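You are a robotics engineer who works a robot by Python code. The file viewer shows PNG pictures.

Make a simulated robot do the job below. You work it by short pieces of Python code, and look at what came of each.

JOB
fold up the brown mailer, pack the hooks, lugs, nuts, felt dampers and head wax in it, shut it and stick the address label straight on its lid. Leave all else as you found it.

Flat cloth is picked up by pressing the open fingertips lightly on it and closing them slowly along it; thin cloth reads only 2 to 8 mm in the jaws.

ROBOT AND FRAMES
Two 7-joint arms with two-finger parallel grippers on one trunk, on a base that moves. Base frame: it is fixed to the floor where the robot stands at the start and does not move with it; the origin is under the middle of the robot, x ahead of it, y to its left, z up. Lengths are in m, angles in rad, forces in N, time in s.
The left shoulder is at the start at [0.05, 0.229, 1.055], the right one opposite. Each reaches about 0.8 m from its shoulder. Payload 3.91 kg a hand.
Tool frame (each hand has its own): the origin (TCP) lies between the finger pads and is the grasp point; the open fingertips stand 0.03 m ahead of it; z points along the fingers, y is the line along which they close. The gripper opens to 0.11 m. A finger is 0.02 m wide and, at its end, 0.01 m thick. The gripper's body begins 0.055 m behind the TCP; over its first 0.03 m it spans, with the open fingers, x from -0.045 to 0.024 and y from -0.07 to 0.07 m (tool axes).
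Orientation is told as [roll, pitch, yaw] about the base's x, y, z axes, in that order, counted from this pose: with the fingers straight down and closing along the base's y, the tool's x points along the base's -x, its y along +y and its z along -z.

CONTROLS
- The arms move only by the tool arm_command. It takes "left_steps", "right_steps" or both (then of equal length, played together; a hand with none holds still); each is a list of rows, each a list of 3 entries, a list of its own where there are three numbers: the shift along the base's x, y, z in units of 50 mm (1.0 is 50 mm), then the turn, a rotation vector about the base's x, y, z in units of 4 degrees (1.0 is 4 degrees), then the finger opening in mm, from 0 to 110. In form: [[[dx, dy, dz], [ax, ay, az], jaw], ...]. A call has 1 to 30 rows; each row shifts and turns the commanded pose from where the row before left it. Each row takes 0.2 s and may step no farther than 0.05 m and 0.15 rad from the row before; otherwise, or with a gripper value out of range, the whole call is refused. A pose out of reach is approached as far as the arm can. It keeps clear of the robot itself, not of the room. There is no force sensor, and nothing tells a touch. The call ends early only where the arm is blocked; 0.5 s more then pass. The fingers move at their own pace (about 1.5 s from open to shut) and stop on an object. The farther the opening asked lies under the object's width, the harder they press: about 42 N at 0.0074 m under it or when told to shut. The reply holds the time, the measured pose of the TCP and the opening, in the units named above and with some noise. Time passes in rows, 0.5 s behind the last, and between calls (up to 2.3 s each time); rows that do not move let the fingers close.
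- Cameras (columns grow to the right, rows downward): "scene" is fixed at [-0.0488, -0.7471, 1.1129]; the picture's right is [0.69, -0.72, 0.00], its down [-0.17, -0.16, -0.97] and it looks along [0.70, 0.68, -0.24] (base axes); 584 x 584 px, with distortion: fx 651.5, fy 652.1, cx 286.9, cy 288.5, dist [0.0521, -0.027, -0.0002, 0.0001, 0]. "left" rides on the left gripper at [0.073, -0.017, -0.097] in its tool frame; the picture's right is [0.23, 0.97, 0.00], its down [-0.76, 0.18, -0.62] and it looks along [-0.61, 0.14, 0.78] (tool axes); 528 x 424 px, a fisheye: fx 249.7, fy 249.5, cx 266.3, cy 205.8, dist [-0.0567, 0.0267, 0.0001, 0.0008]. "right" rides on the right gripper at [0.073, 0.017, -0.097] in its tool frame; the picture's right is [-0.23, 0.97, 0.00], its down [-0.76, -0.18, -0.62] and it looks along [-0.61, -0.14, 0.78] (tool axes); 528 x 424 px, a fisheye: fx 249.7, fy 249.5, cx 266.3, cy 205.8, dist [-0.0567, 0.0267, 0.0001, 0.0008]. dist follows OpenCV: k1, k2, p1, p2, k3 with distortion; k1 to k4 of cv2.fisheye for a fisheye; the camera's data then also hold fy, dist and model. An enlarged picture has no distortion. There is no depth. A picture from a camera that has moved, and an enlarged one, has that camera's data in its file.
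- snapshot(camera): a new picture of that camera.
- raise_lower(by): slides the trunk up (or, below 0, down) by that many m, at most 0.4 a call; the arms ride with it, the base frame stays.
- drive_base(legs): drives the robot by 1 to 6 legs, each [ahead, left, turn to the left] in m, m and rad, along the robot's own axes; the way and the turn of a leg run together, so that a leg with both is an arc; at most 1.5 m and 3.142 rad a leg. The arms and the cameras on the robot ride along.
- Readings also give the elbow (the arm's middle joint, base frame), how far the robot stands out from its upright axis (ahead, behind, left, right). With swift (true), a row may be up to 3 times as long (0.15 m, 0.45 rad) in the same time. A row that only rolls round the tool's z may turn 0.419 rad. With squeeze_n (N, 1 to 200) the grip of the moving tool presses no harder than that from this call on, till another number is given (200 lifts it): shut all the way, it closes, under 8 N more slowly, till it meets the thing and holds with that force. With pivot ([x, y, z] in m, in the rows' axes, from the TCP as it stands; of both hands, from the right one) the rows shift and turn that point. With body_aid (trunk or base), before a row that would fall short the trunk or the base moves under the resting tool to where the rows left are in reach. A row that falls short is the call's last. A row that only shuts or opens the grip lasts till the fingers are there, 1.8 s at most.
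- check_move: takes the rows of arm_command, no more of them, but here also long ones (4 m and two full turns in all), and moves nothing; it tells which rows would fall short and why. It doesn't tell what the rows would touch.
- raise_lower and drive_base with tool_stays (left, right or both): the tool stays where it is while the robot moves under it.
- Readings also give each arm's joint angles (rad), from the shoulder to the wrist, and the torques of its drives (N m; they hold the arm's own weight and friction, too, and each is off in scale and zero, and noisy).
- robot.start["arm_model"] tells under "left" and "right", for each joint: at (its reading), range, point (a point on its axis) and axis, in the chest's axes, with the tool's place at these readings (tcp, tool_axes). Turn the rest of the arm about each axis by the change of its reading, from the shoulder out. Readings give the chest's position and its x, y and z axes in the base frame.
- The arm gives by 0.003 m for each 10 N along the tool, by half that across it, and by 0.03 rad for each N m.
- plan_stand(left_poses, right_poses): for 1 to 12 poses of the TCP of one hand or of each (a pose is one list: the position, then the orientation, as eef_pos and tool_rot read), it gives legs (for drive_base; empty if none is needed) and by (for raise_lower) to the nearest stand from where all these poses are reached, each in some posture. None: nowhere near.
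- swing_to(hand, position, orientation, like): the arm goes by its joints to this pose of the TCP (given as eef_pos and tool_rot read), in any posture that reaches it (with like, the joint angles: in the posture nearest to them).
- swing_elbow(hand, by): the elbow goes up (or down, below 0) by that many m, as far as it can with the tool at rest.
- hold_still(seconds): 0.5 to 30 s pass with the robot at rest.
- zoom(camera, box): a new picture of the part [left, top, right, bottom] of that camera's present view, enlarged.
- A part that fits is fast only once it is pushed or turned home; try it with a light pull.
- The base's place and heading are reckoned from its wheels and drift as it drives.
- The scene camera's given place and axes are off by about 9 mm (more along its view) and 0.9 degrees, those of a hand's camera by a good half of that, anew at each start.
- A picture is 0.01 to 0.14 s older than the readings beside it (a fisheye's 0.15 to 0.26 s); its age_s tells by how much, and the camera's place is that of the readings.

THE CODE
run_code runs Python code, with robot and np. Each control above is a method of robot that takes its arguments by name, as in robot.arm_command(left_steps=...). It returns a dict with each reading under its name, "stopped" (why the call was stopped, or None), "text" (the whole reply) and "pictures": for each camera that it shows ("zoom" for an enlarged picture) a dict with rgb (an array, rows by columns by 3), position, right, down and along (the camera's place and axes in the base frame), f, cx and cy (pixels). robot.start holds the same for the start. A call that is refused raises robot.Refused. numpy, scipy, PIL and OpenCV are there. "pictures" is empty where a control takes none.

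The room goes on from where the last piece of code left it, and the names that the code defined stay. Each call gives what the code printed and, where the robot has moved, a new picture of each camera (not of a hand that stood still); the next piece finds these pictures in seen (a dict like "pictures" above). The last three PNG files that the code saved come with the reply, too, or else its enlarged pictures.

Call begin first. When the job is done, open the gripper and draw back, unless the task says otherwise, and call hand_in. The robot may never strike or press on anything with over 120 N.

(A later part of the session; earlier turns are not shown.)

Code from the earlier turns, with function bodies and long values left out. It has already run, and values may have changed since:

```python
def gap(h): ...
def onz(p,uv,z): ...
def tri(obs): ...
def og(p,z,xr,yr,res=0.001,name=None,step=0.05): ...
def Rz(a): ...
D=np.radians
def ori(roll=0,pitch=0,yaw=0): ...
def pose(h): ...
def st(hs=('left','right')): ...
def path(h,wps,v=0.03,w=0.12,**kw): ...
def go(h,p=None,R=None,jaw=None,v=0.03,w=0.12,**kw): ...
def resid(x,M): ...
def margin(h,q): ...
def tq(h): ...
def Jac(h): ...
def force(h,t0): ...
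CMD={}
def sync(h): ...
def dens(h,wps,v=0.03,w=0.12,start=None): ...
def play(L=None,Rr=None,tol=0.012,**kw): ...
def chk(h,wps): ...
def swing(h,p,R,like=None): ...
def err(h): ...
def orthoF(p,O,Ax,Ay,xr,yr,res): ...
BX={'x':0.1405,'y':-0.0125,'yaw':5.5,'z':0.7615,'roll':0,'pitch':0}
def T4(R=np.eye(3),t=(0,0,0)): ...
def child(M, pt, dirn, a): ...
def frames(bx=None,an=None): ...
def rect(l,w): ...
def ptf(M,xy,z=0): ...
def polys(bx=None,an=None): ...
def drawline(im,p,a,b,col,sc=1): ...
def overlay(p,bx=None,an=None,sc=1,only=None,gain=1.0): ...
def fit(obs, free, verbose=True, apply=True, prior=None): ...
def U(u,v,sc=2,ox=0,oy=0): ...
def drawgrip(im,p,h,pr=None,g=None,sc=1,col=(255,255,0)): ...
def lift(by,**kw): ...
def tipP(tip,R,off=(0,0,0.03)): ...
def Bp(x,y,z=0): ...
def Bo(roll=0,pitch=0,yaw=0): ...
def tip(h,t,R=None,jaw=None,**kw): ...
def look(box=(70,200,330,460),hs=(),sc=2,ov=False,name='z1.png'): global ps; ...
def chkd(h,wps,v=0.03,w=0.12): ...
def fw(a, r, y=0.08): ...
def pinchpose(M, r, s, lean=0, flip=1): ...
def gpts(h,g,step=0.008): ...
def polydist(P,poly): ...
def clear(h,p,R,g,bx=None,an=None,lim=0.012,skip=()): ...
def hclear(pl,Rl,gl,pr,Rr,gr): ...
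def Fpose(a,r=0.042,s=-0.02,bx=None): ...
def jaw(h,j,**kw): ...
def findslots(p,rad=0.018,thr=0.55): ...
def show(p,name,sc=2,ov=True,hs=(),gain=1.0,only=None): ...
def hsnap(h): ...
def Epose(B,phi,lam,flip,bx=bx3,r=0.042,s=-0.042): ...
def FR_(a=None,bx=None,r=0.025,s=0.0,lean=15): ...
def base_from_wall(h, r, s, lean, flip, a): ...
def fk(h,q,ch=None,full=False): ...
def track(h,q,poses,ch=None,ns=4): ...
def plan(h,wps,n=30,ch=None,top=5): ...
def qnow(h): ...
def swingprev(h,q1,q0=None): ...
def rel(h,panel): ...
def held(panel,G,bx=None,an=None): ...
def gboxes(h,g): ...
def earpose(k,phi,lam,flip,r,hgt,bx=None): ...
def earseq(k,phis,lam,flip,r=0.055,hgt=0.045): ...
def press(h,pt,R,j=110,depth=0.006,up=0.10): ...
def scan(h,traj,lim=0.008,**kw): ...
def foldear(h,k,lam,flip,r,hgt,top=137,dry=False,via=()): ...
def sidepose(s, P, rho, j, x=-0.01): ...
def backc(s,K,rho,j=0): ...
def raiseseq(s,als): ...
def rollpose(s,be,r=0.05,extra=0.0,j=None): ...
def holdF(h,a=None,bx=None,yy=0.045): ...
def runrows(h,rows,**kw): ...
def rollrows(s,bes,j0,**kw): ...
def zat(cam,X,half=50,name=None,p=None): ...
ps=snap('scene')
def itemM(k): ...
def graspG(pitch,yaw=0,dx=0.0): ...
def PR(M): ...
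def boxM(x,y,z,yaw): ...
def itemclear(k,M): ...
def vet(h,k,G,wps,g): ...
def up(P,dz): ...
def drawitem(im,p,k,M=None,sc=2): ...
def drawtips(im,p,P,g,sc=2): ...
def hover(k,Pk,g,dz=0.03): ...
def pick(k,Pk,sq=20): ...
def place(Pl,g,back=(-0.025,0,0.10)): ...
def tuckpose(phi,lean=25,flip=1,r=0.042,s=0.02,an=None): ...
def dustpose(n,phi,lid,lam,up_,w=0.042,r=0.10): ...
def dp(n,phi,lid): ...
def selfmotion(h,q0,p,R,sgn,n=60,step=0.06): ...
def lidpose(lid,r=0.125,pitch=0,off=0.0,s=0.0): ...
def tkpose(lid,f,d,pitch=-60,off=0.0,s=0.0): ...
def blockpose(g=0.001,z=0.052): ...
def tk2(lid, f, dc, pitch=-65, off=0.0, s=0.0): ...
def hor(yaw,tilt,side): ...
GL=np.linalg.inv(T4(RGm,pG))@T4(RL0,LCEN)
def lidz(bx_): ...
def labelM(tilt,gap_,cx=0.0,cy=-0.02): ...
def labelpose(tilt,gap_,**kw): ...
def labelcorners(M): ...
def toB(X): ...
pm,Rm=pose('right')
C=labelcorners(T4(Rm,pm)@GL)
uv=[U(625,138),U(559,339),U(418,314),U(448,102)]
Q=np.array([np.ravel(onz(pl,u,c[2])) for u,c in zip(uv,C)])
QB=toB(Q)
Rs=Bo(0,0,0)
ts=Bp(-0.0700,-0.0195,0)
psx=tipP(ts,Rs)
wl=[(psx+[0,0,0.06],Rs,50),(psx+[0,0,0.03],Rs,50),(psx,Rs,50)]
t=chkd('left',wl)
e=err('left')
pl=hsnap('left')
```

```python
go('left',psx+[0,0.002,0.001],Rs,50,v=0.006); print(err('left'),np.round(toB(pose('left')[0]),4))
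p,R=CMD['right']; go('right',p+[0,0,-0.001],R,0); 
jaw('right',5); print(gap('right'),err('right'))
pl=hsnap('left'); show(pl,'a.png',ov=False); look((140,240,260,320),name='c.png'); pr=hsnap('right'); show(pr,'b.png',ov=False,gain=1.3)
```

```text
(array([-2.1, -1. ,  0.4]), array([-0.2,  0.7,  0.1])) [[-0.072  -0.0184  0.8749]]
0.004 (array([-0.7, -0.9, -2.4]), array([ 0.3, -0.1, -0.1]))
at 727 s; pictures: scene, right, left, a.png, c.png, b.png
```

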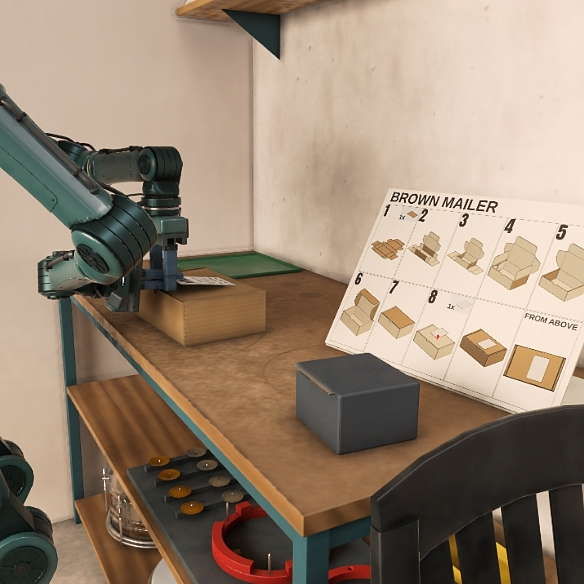

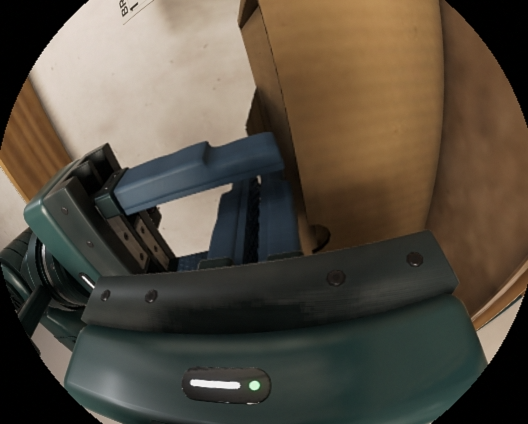

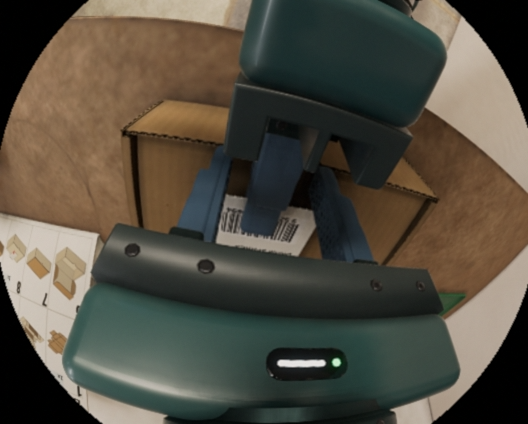

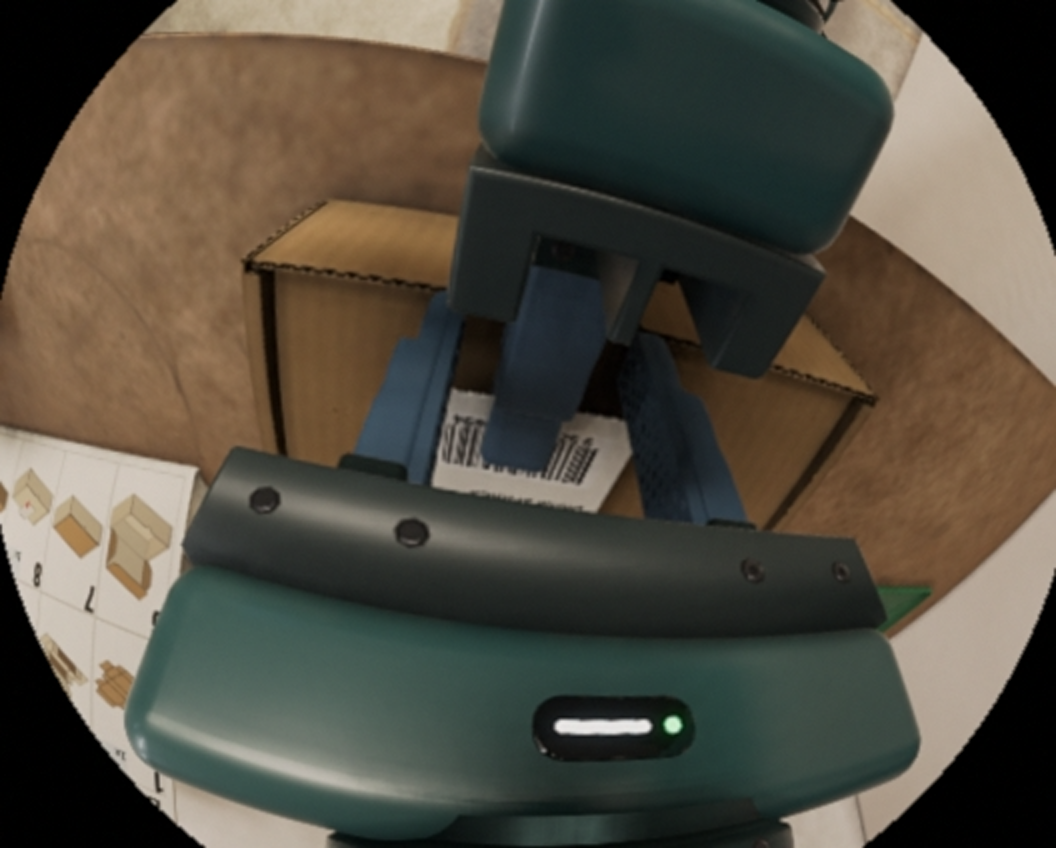

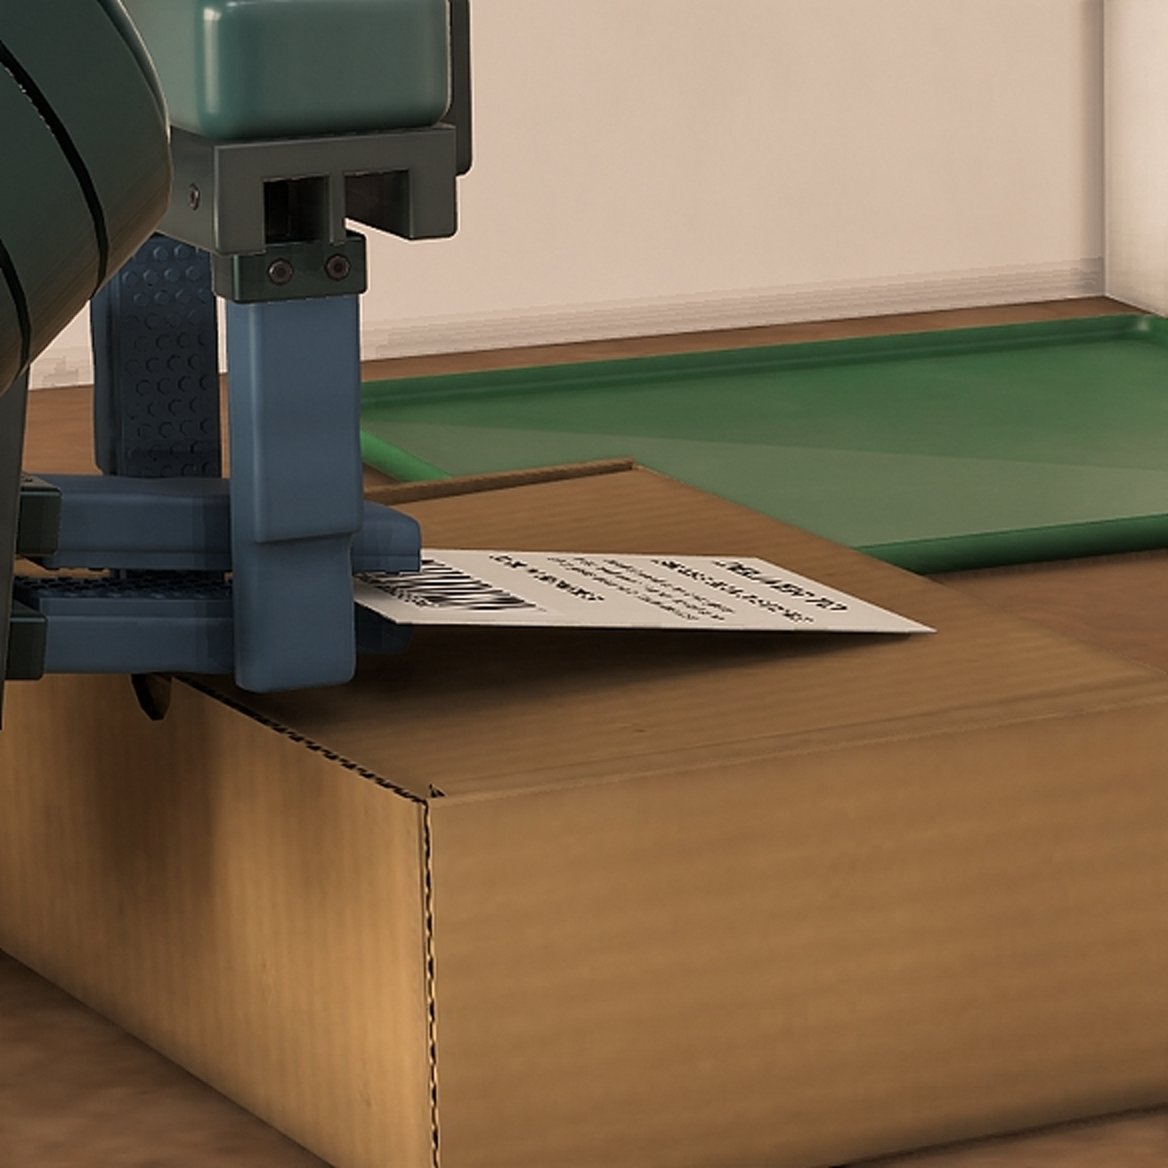

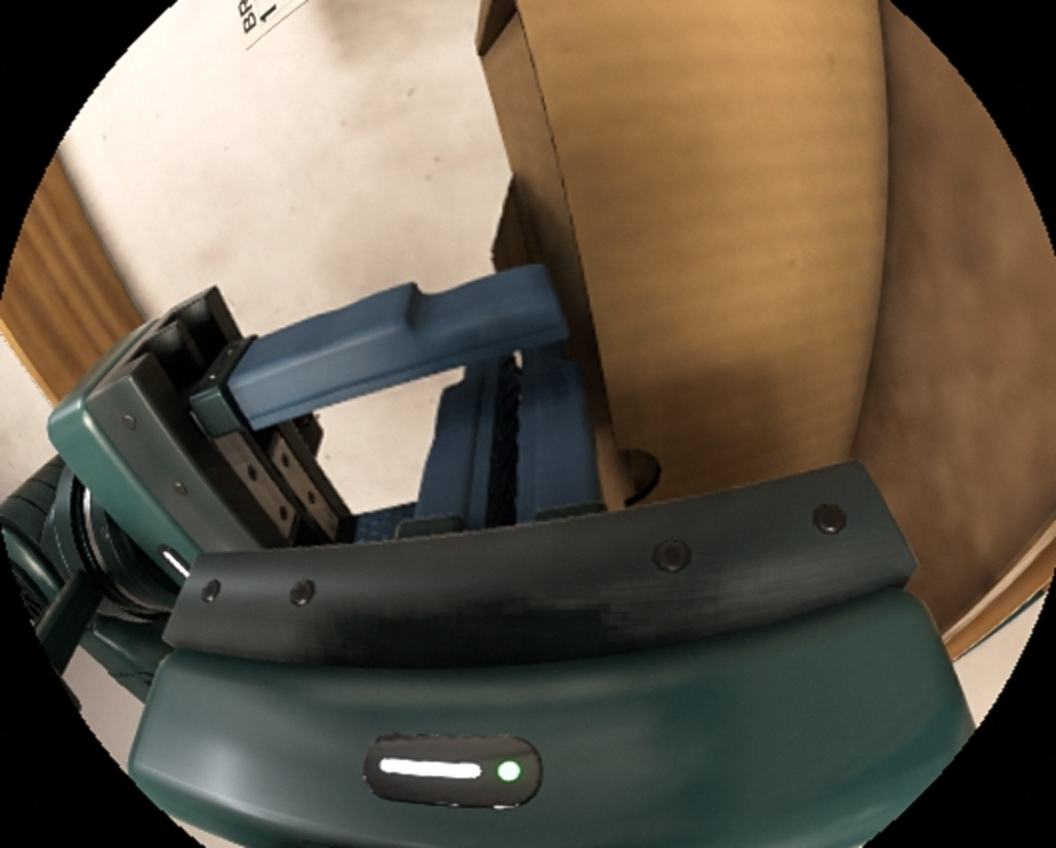

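```python
ex=Rz(D(BX['yaw']))[:,0]
go('left',CMD['left'][0]+ex*0.003,Rs,50,v=0.0015); print(np.round(toB(pose('left')[0]),4))
p,R=CMD['right']; go('right',p-ex*0.009+[0,0,0.0008],R,5,v=0.0015); print(err('right'))
pl=hsnap('left'); show(pl,'a.png',ov=False); look((140,240,260,320),name='c.png')
```

```text
[[-0.0689 -0.0209  0.8739]]
(array([ 0.2,  1.8, -0.2]), array([ 0.2, -0.1, -0.1]))
at 730 s; pictures: scene, right, left, a.png, c.png
```

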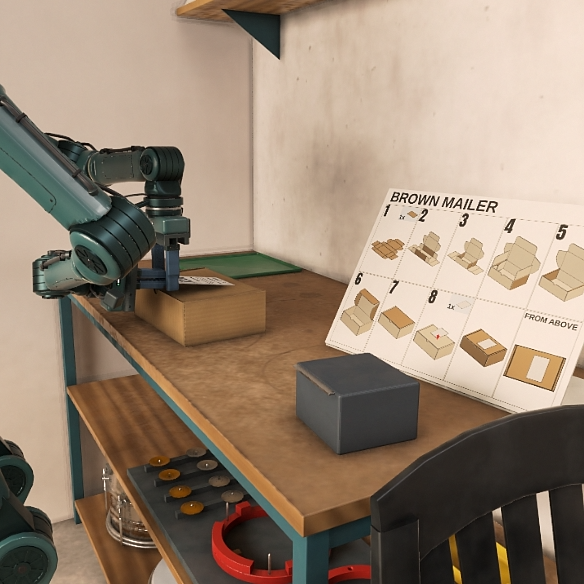

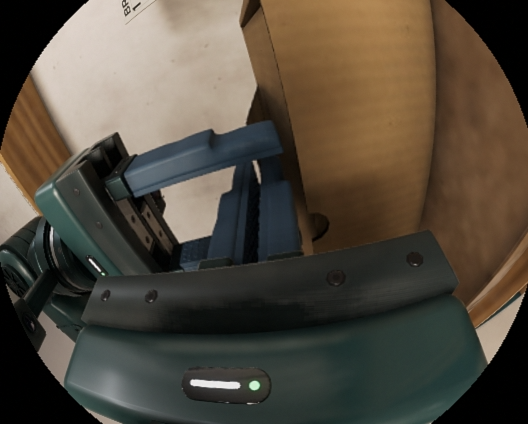

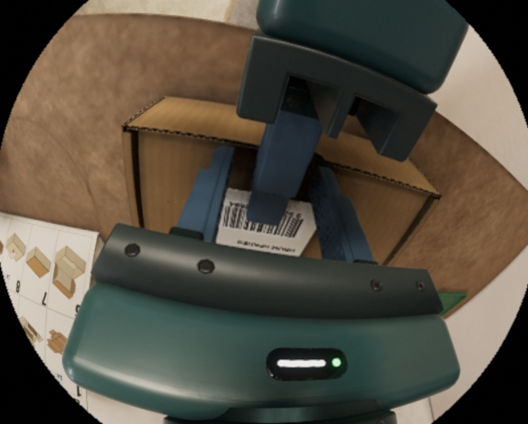

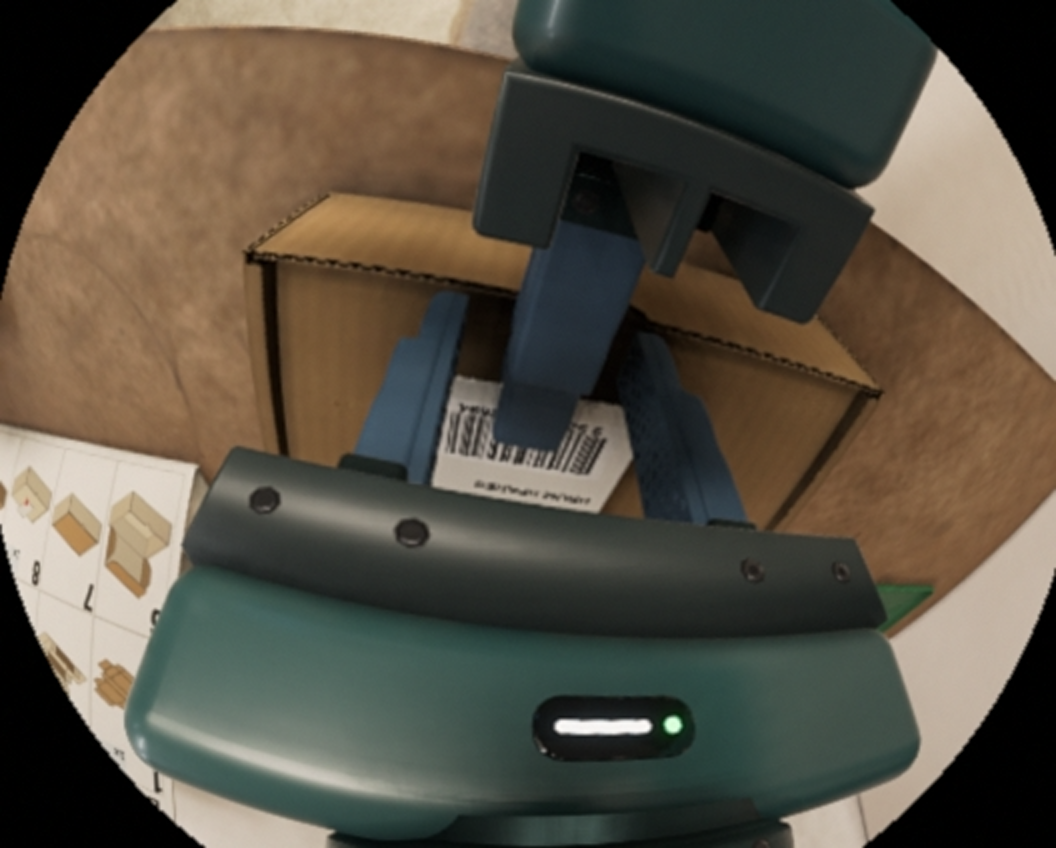

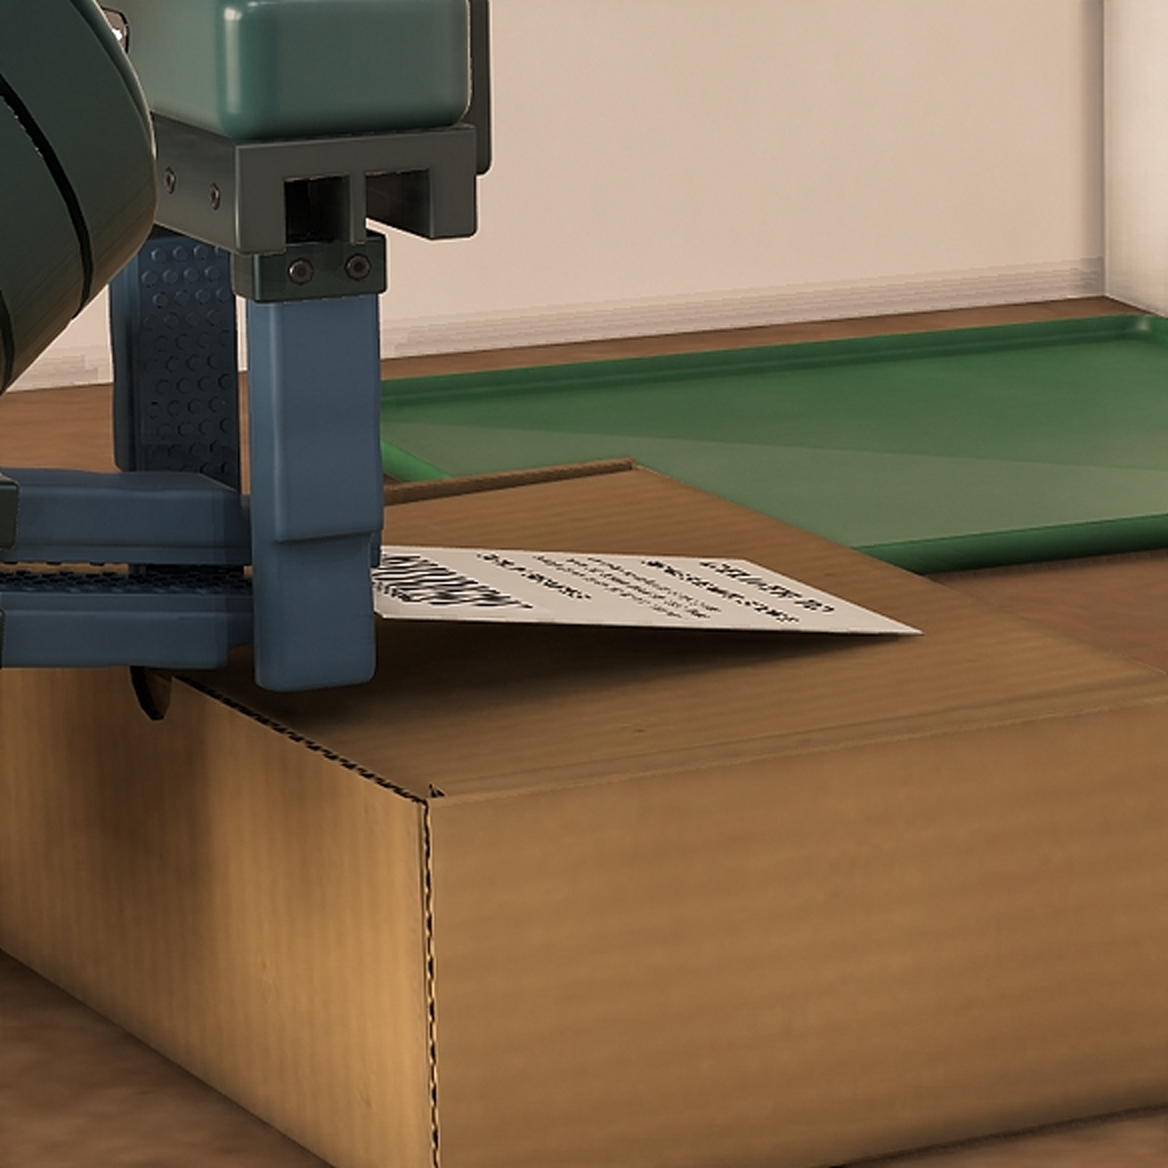

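```python
go('left',CMD['left'][0]+ex*0.0032,Rs,50,v=0.001); print(np.round(toB(pose('left')[0]),4))
p,R=CMD['right']; go('right',p-ex*0.022+[0,-0.001,0.001],R,5,v=0.002); print(err('right'))
look((140,240,260,320),name='b.png')
go('left',CMD['left'][0]-ex*0.005,Rs,50,v=0.0015)
pl=hsnap('left'); show(pl,'a.png',ov=False); look((140,240,260,320),name='c.png')
```

```text
[[-0.0657 -0.0202  0.8724]]
(array([-1. , -0.5, -0.3]), array([ 0.2, -0.1, -0.1]))
at 735 s; pictures: scene, right, b.png, a.png, c.png
```

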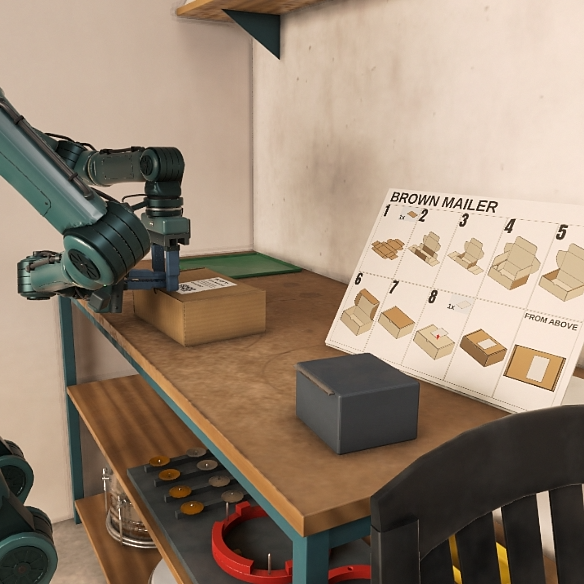

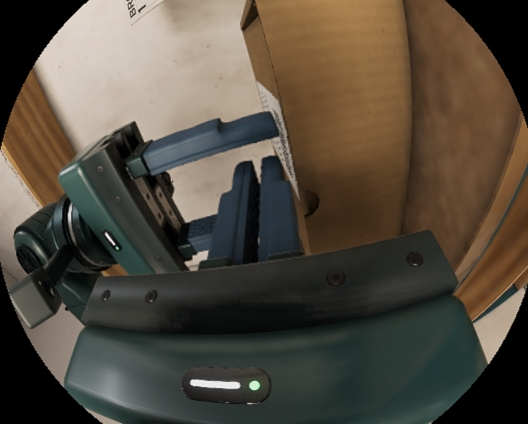

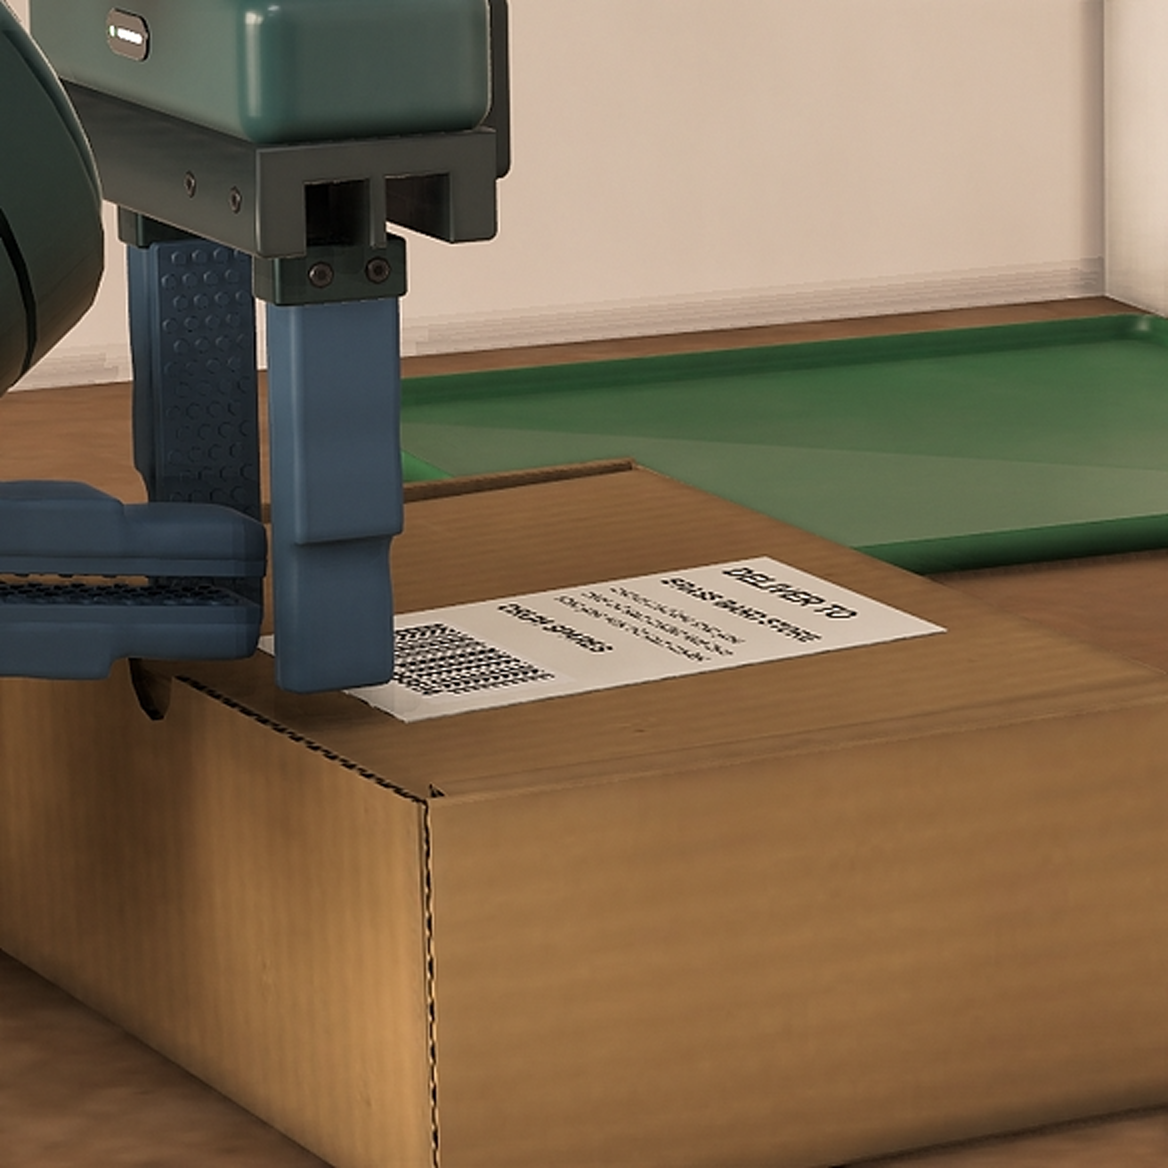

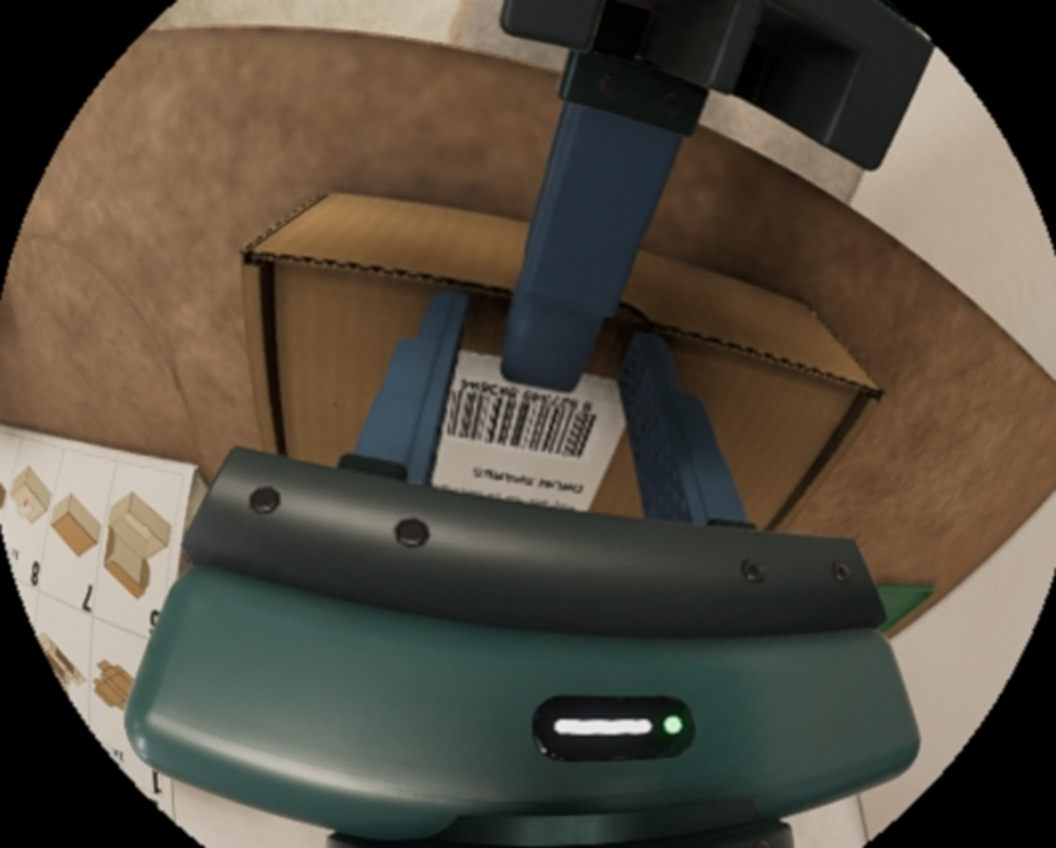

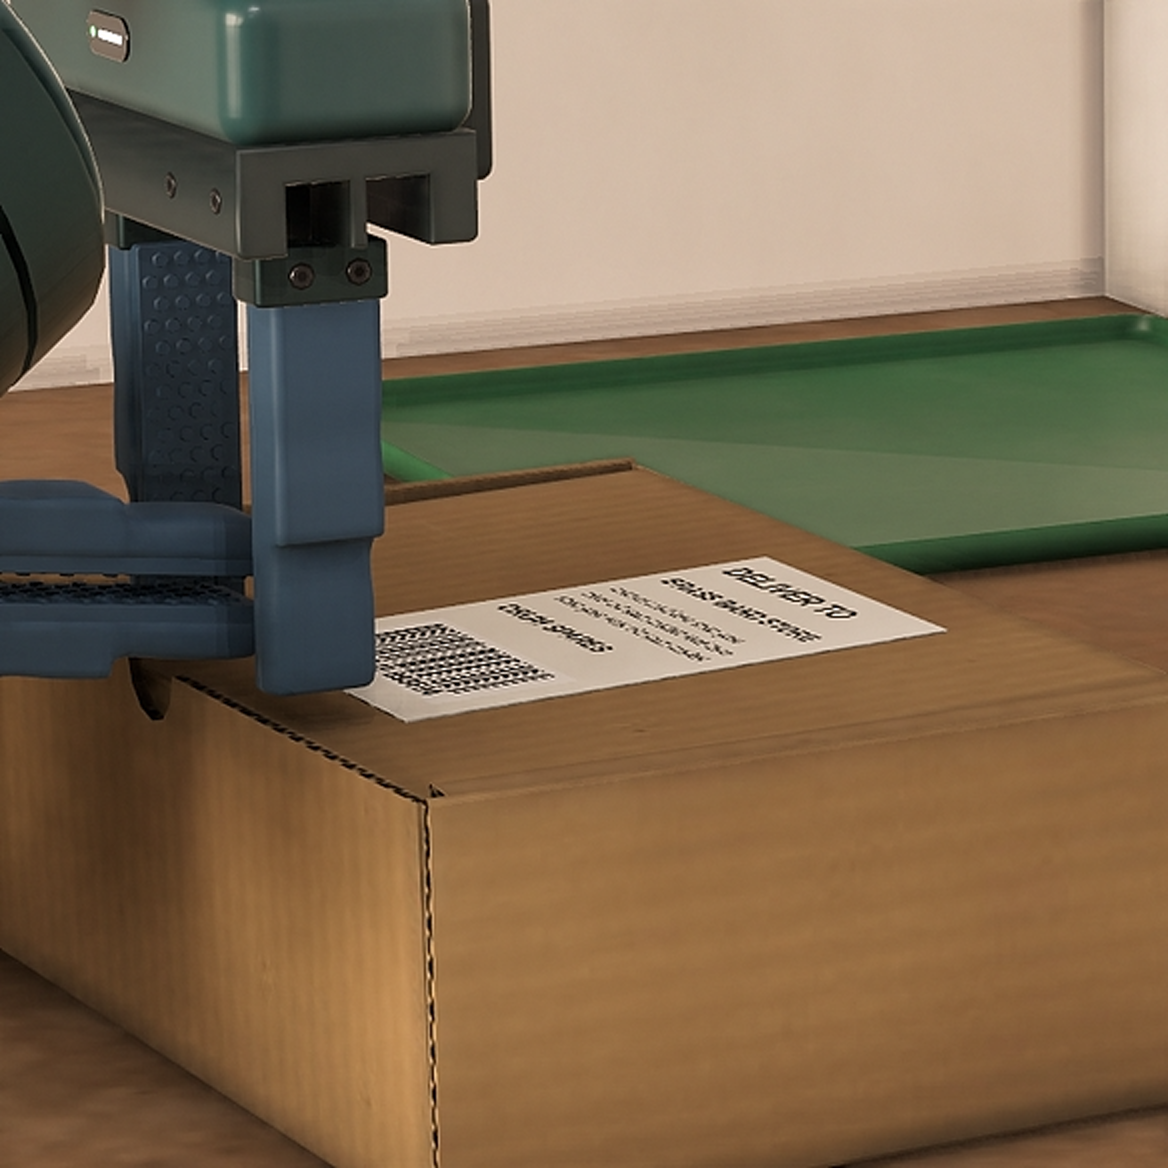

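```python
go('left',CMD['left'][0]+[0,0,0.07],Rs,50,v=0.015)
go('left',Bp(-0.005,0.0,0.225),Rs,110,v=0.025)
p,R=CMD['right']; wps=[(p+[0,0,0.03],R,30),(np.array([0.07,-0.27,0.91]),hor(0,15,-1),30)]
t=chkd('right',wps); print(t[:200], min(hclear(*CMD['left'],110,q[0],q[1],30) for q in dens('right',wps)))
if t.startswith('every'): path('right',wps,v=0.025)
pl=hsnap('left'); show(pl,'a.png',ov=False); look((125,240,275,350),name='c.png'); og(pl,0.839,(0.04,0.25),(-0.14,0.15),0.00025,'b.png'); st()
```

```text
every row is in reach (64, 'tip-', 'tip-')
left [0.1362 0.0056 0.9875] [-0.2  0.7  4.4] gap 0.1099 q [ 1.26  0.16 -1.26  1.43  1.24 -1.78  1.25] el [0.01 0.27 1.12]
right [ 0.0698 -0.2715  0.9105] [-75.1  -0.2  89.9] gap 0.0301 q [ 0.92  1.22 -1.94  2.22 -0.79 -1.23  0.51] el [-0.19 -0.51  1.13]
t 740.8 stopped None chest [-0.3361  0.0065  1.2102]
at 741 s; pictures: scene, right, left, a.png, c.png, b.png
```

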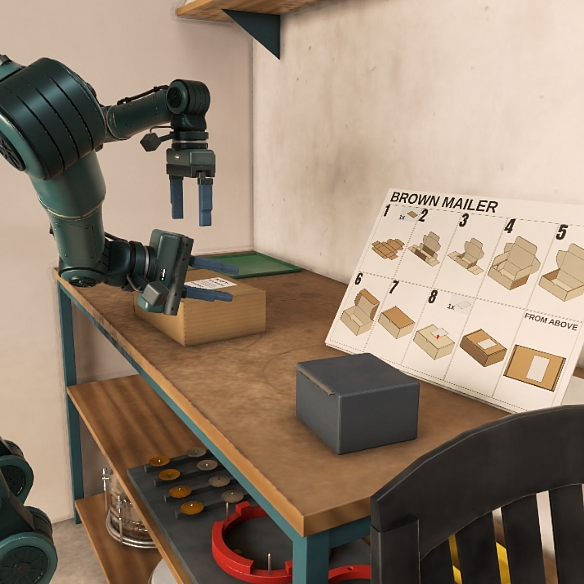

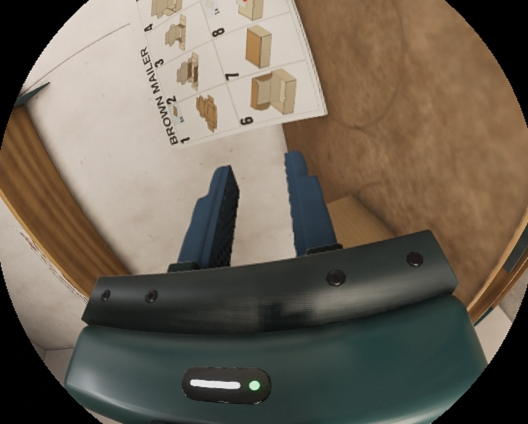

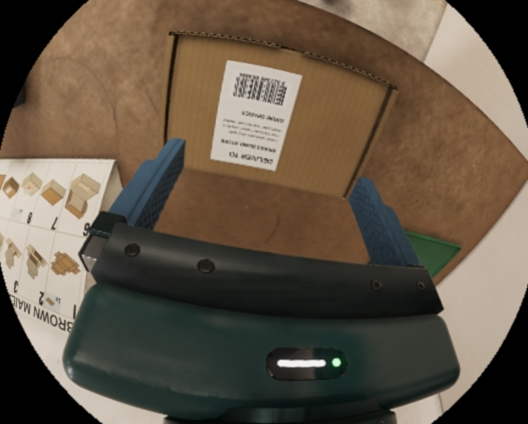

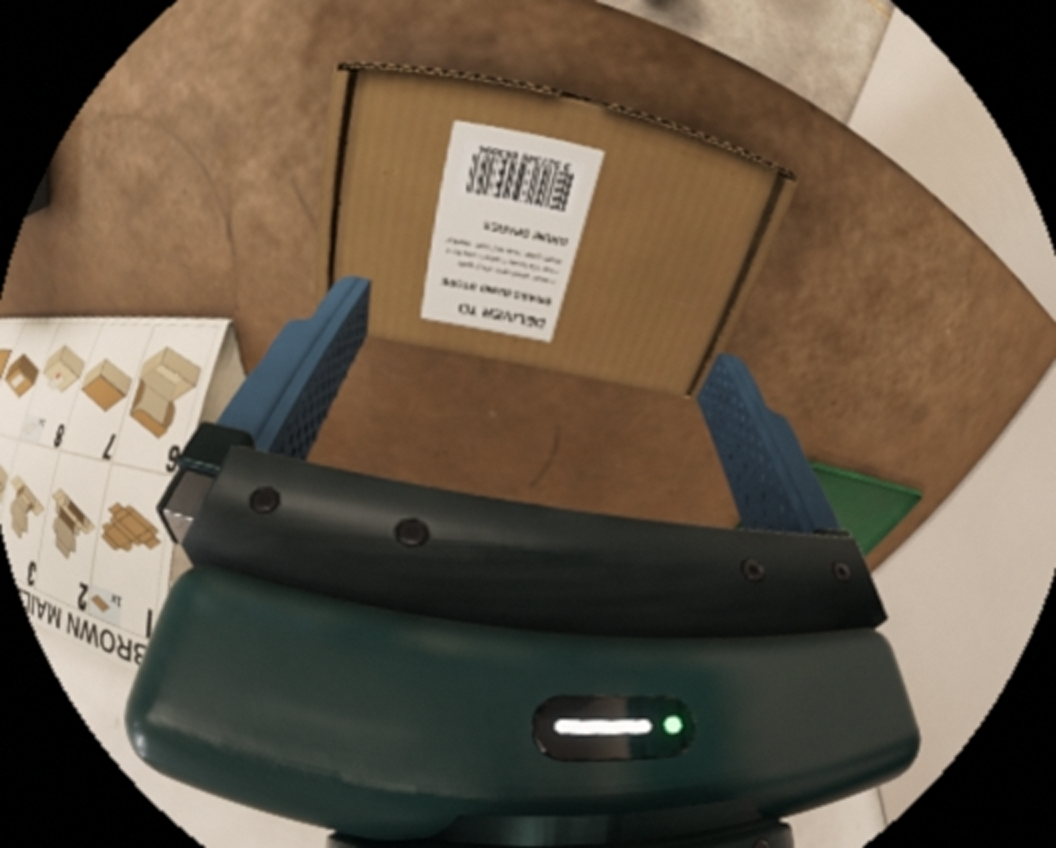

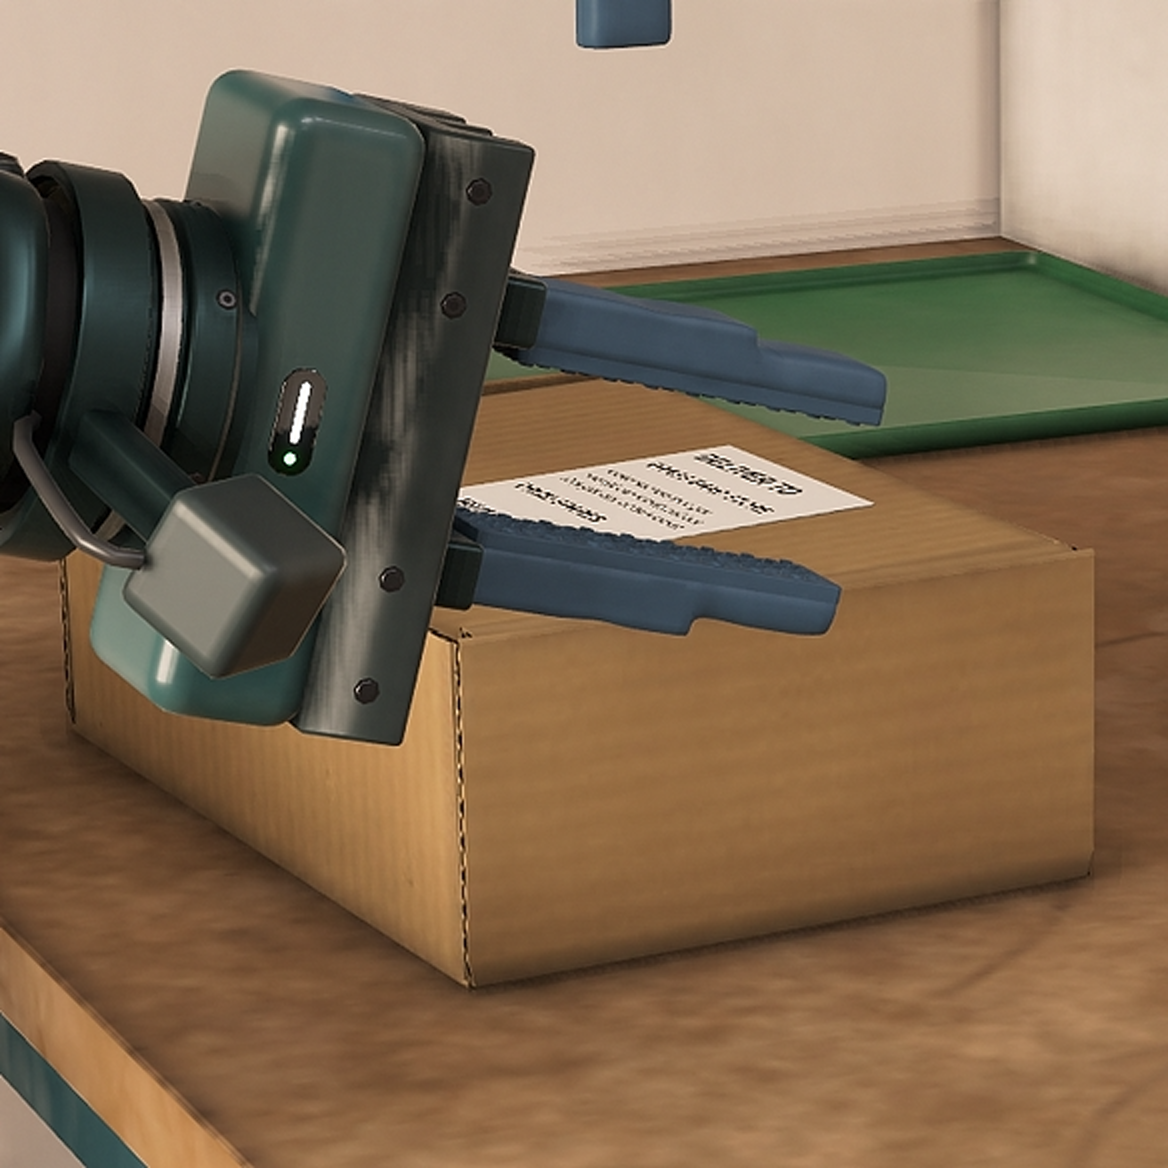

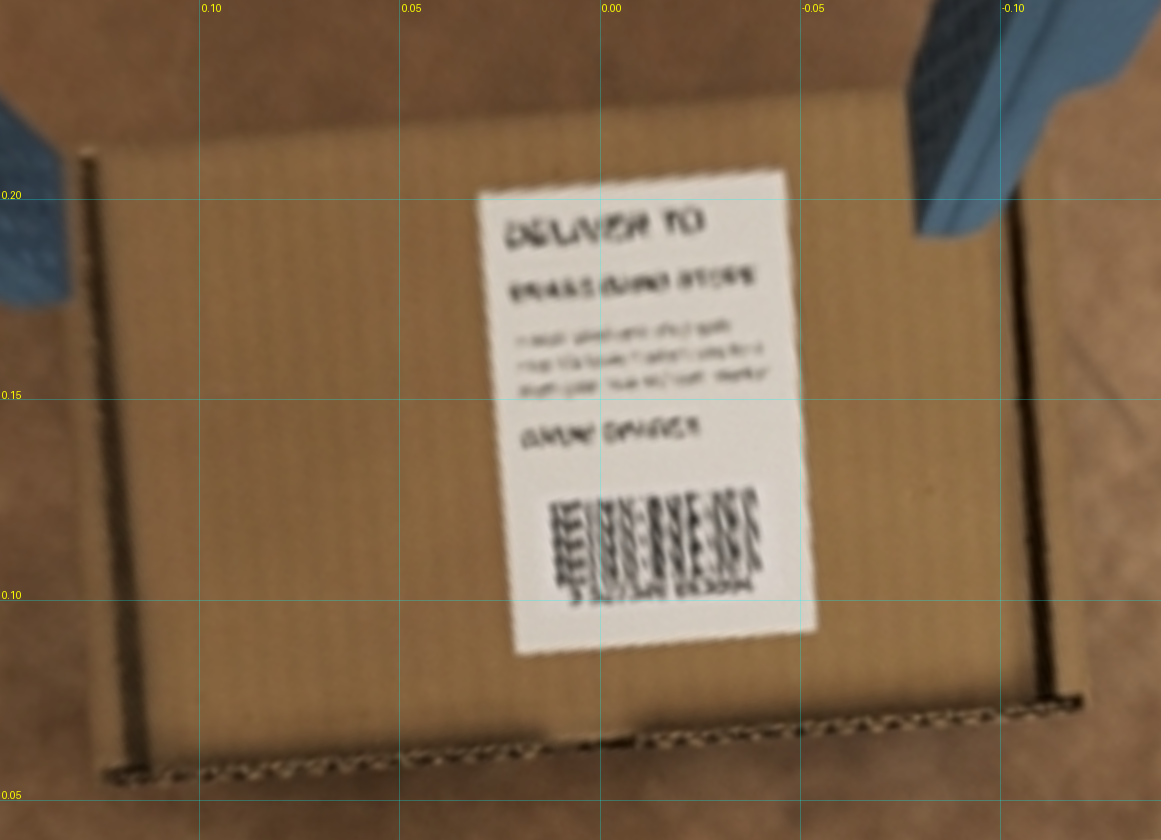

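```python
wps=[(np.array([0.09,-0.36,1.03]),ori(0,-35,0),60)]
t=chkd('right',wps); print(t[:200])
if t.startswith('every'): path('right',wps,v=0.03)
def presslab(bx_,fmax=11,dmax=0.008,hold=1.0,j=36):
    c=Bp(bx_,-0.0195,0); c[2]=lidz(bx_+0.01)+0.0004; P=tipP(c,Rs)+[0,0.0015,0]
    go('left',P+[0,0,0.015],Rs,j,v=0.02); go('left',P+[0,0,0.004],Rs,j,v=0.004); t0=tq('left'); e0=err('left')[0][2]
    for d in np.arange(0.0,dmax+1e-6,0.002):
        go('left',P-[0,0,d],Rs,j,v=0.002); f=force('left',t0); print(round(d*1000),'tip z',round(pose('left')[0][2]-0.03,4),'err',err('left')[0],'F',np.round(f,1))
        if -f[2]>fmax or err('left')[0][2]-e0>4.5: break
    robot.hold_still(seconds=hold); return P
P=presslab(0.042); look((140,240,270,330),name='a.png'); go('left',P+[0,0,0.015],Rs,36,v=0.005); look((140,240,270,330),name='b.png')
```

```text
every row is in reach
0 tip z 0.841 err [ 0.9 -2.   0.1] F [ 1.3 -1.5 -2.2]
2 tip z 0.8408 err [ 0.9 -2.1  1.9] F [ 1.4 -1.1 -5. ]
4 tip z 0.8406 err [ 0.8 -2.1  3.7] F [ 1.2 -1.8 -7.8]
6 tip z 0.8406 err [-0.3 -1.2  5.7] F [  3.4  -3.4 -13.2]
at 751 s; pictures: scene, right, left, a.png, b.png
```

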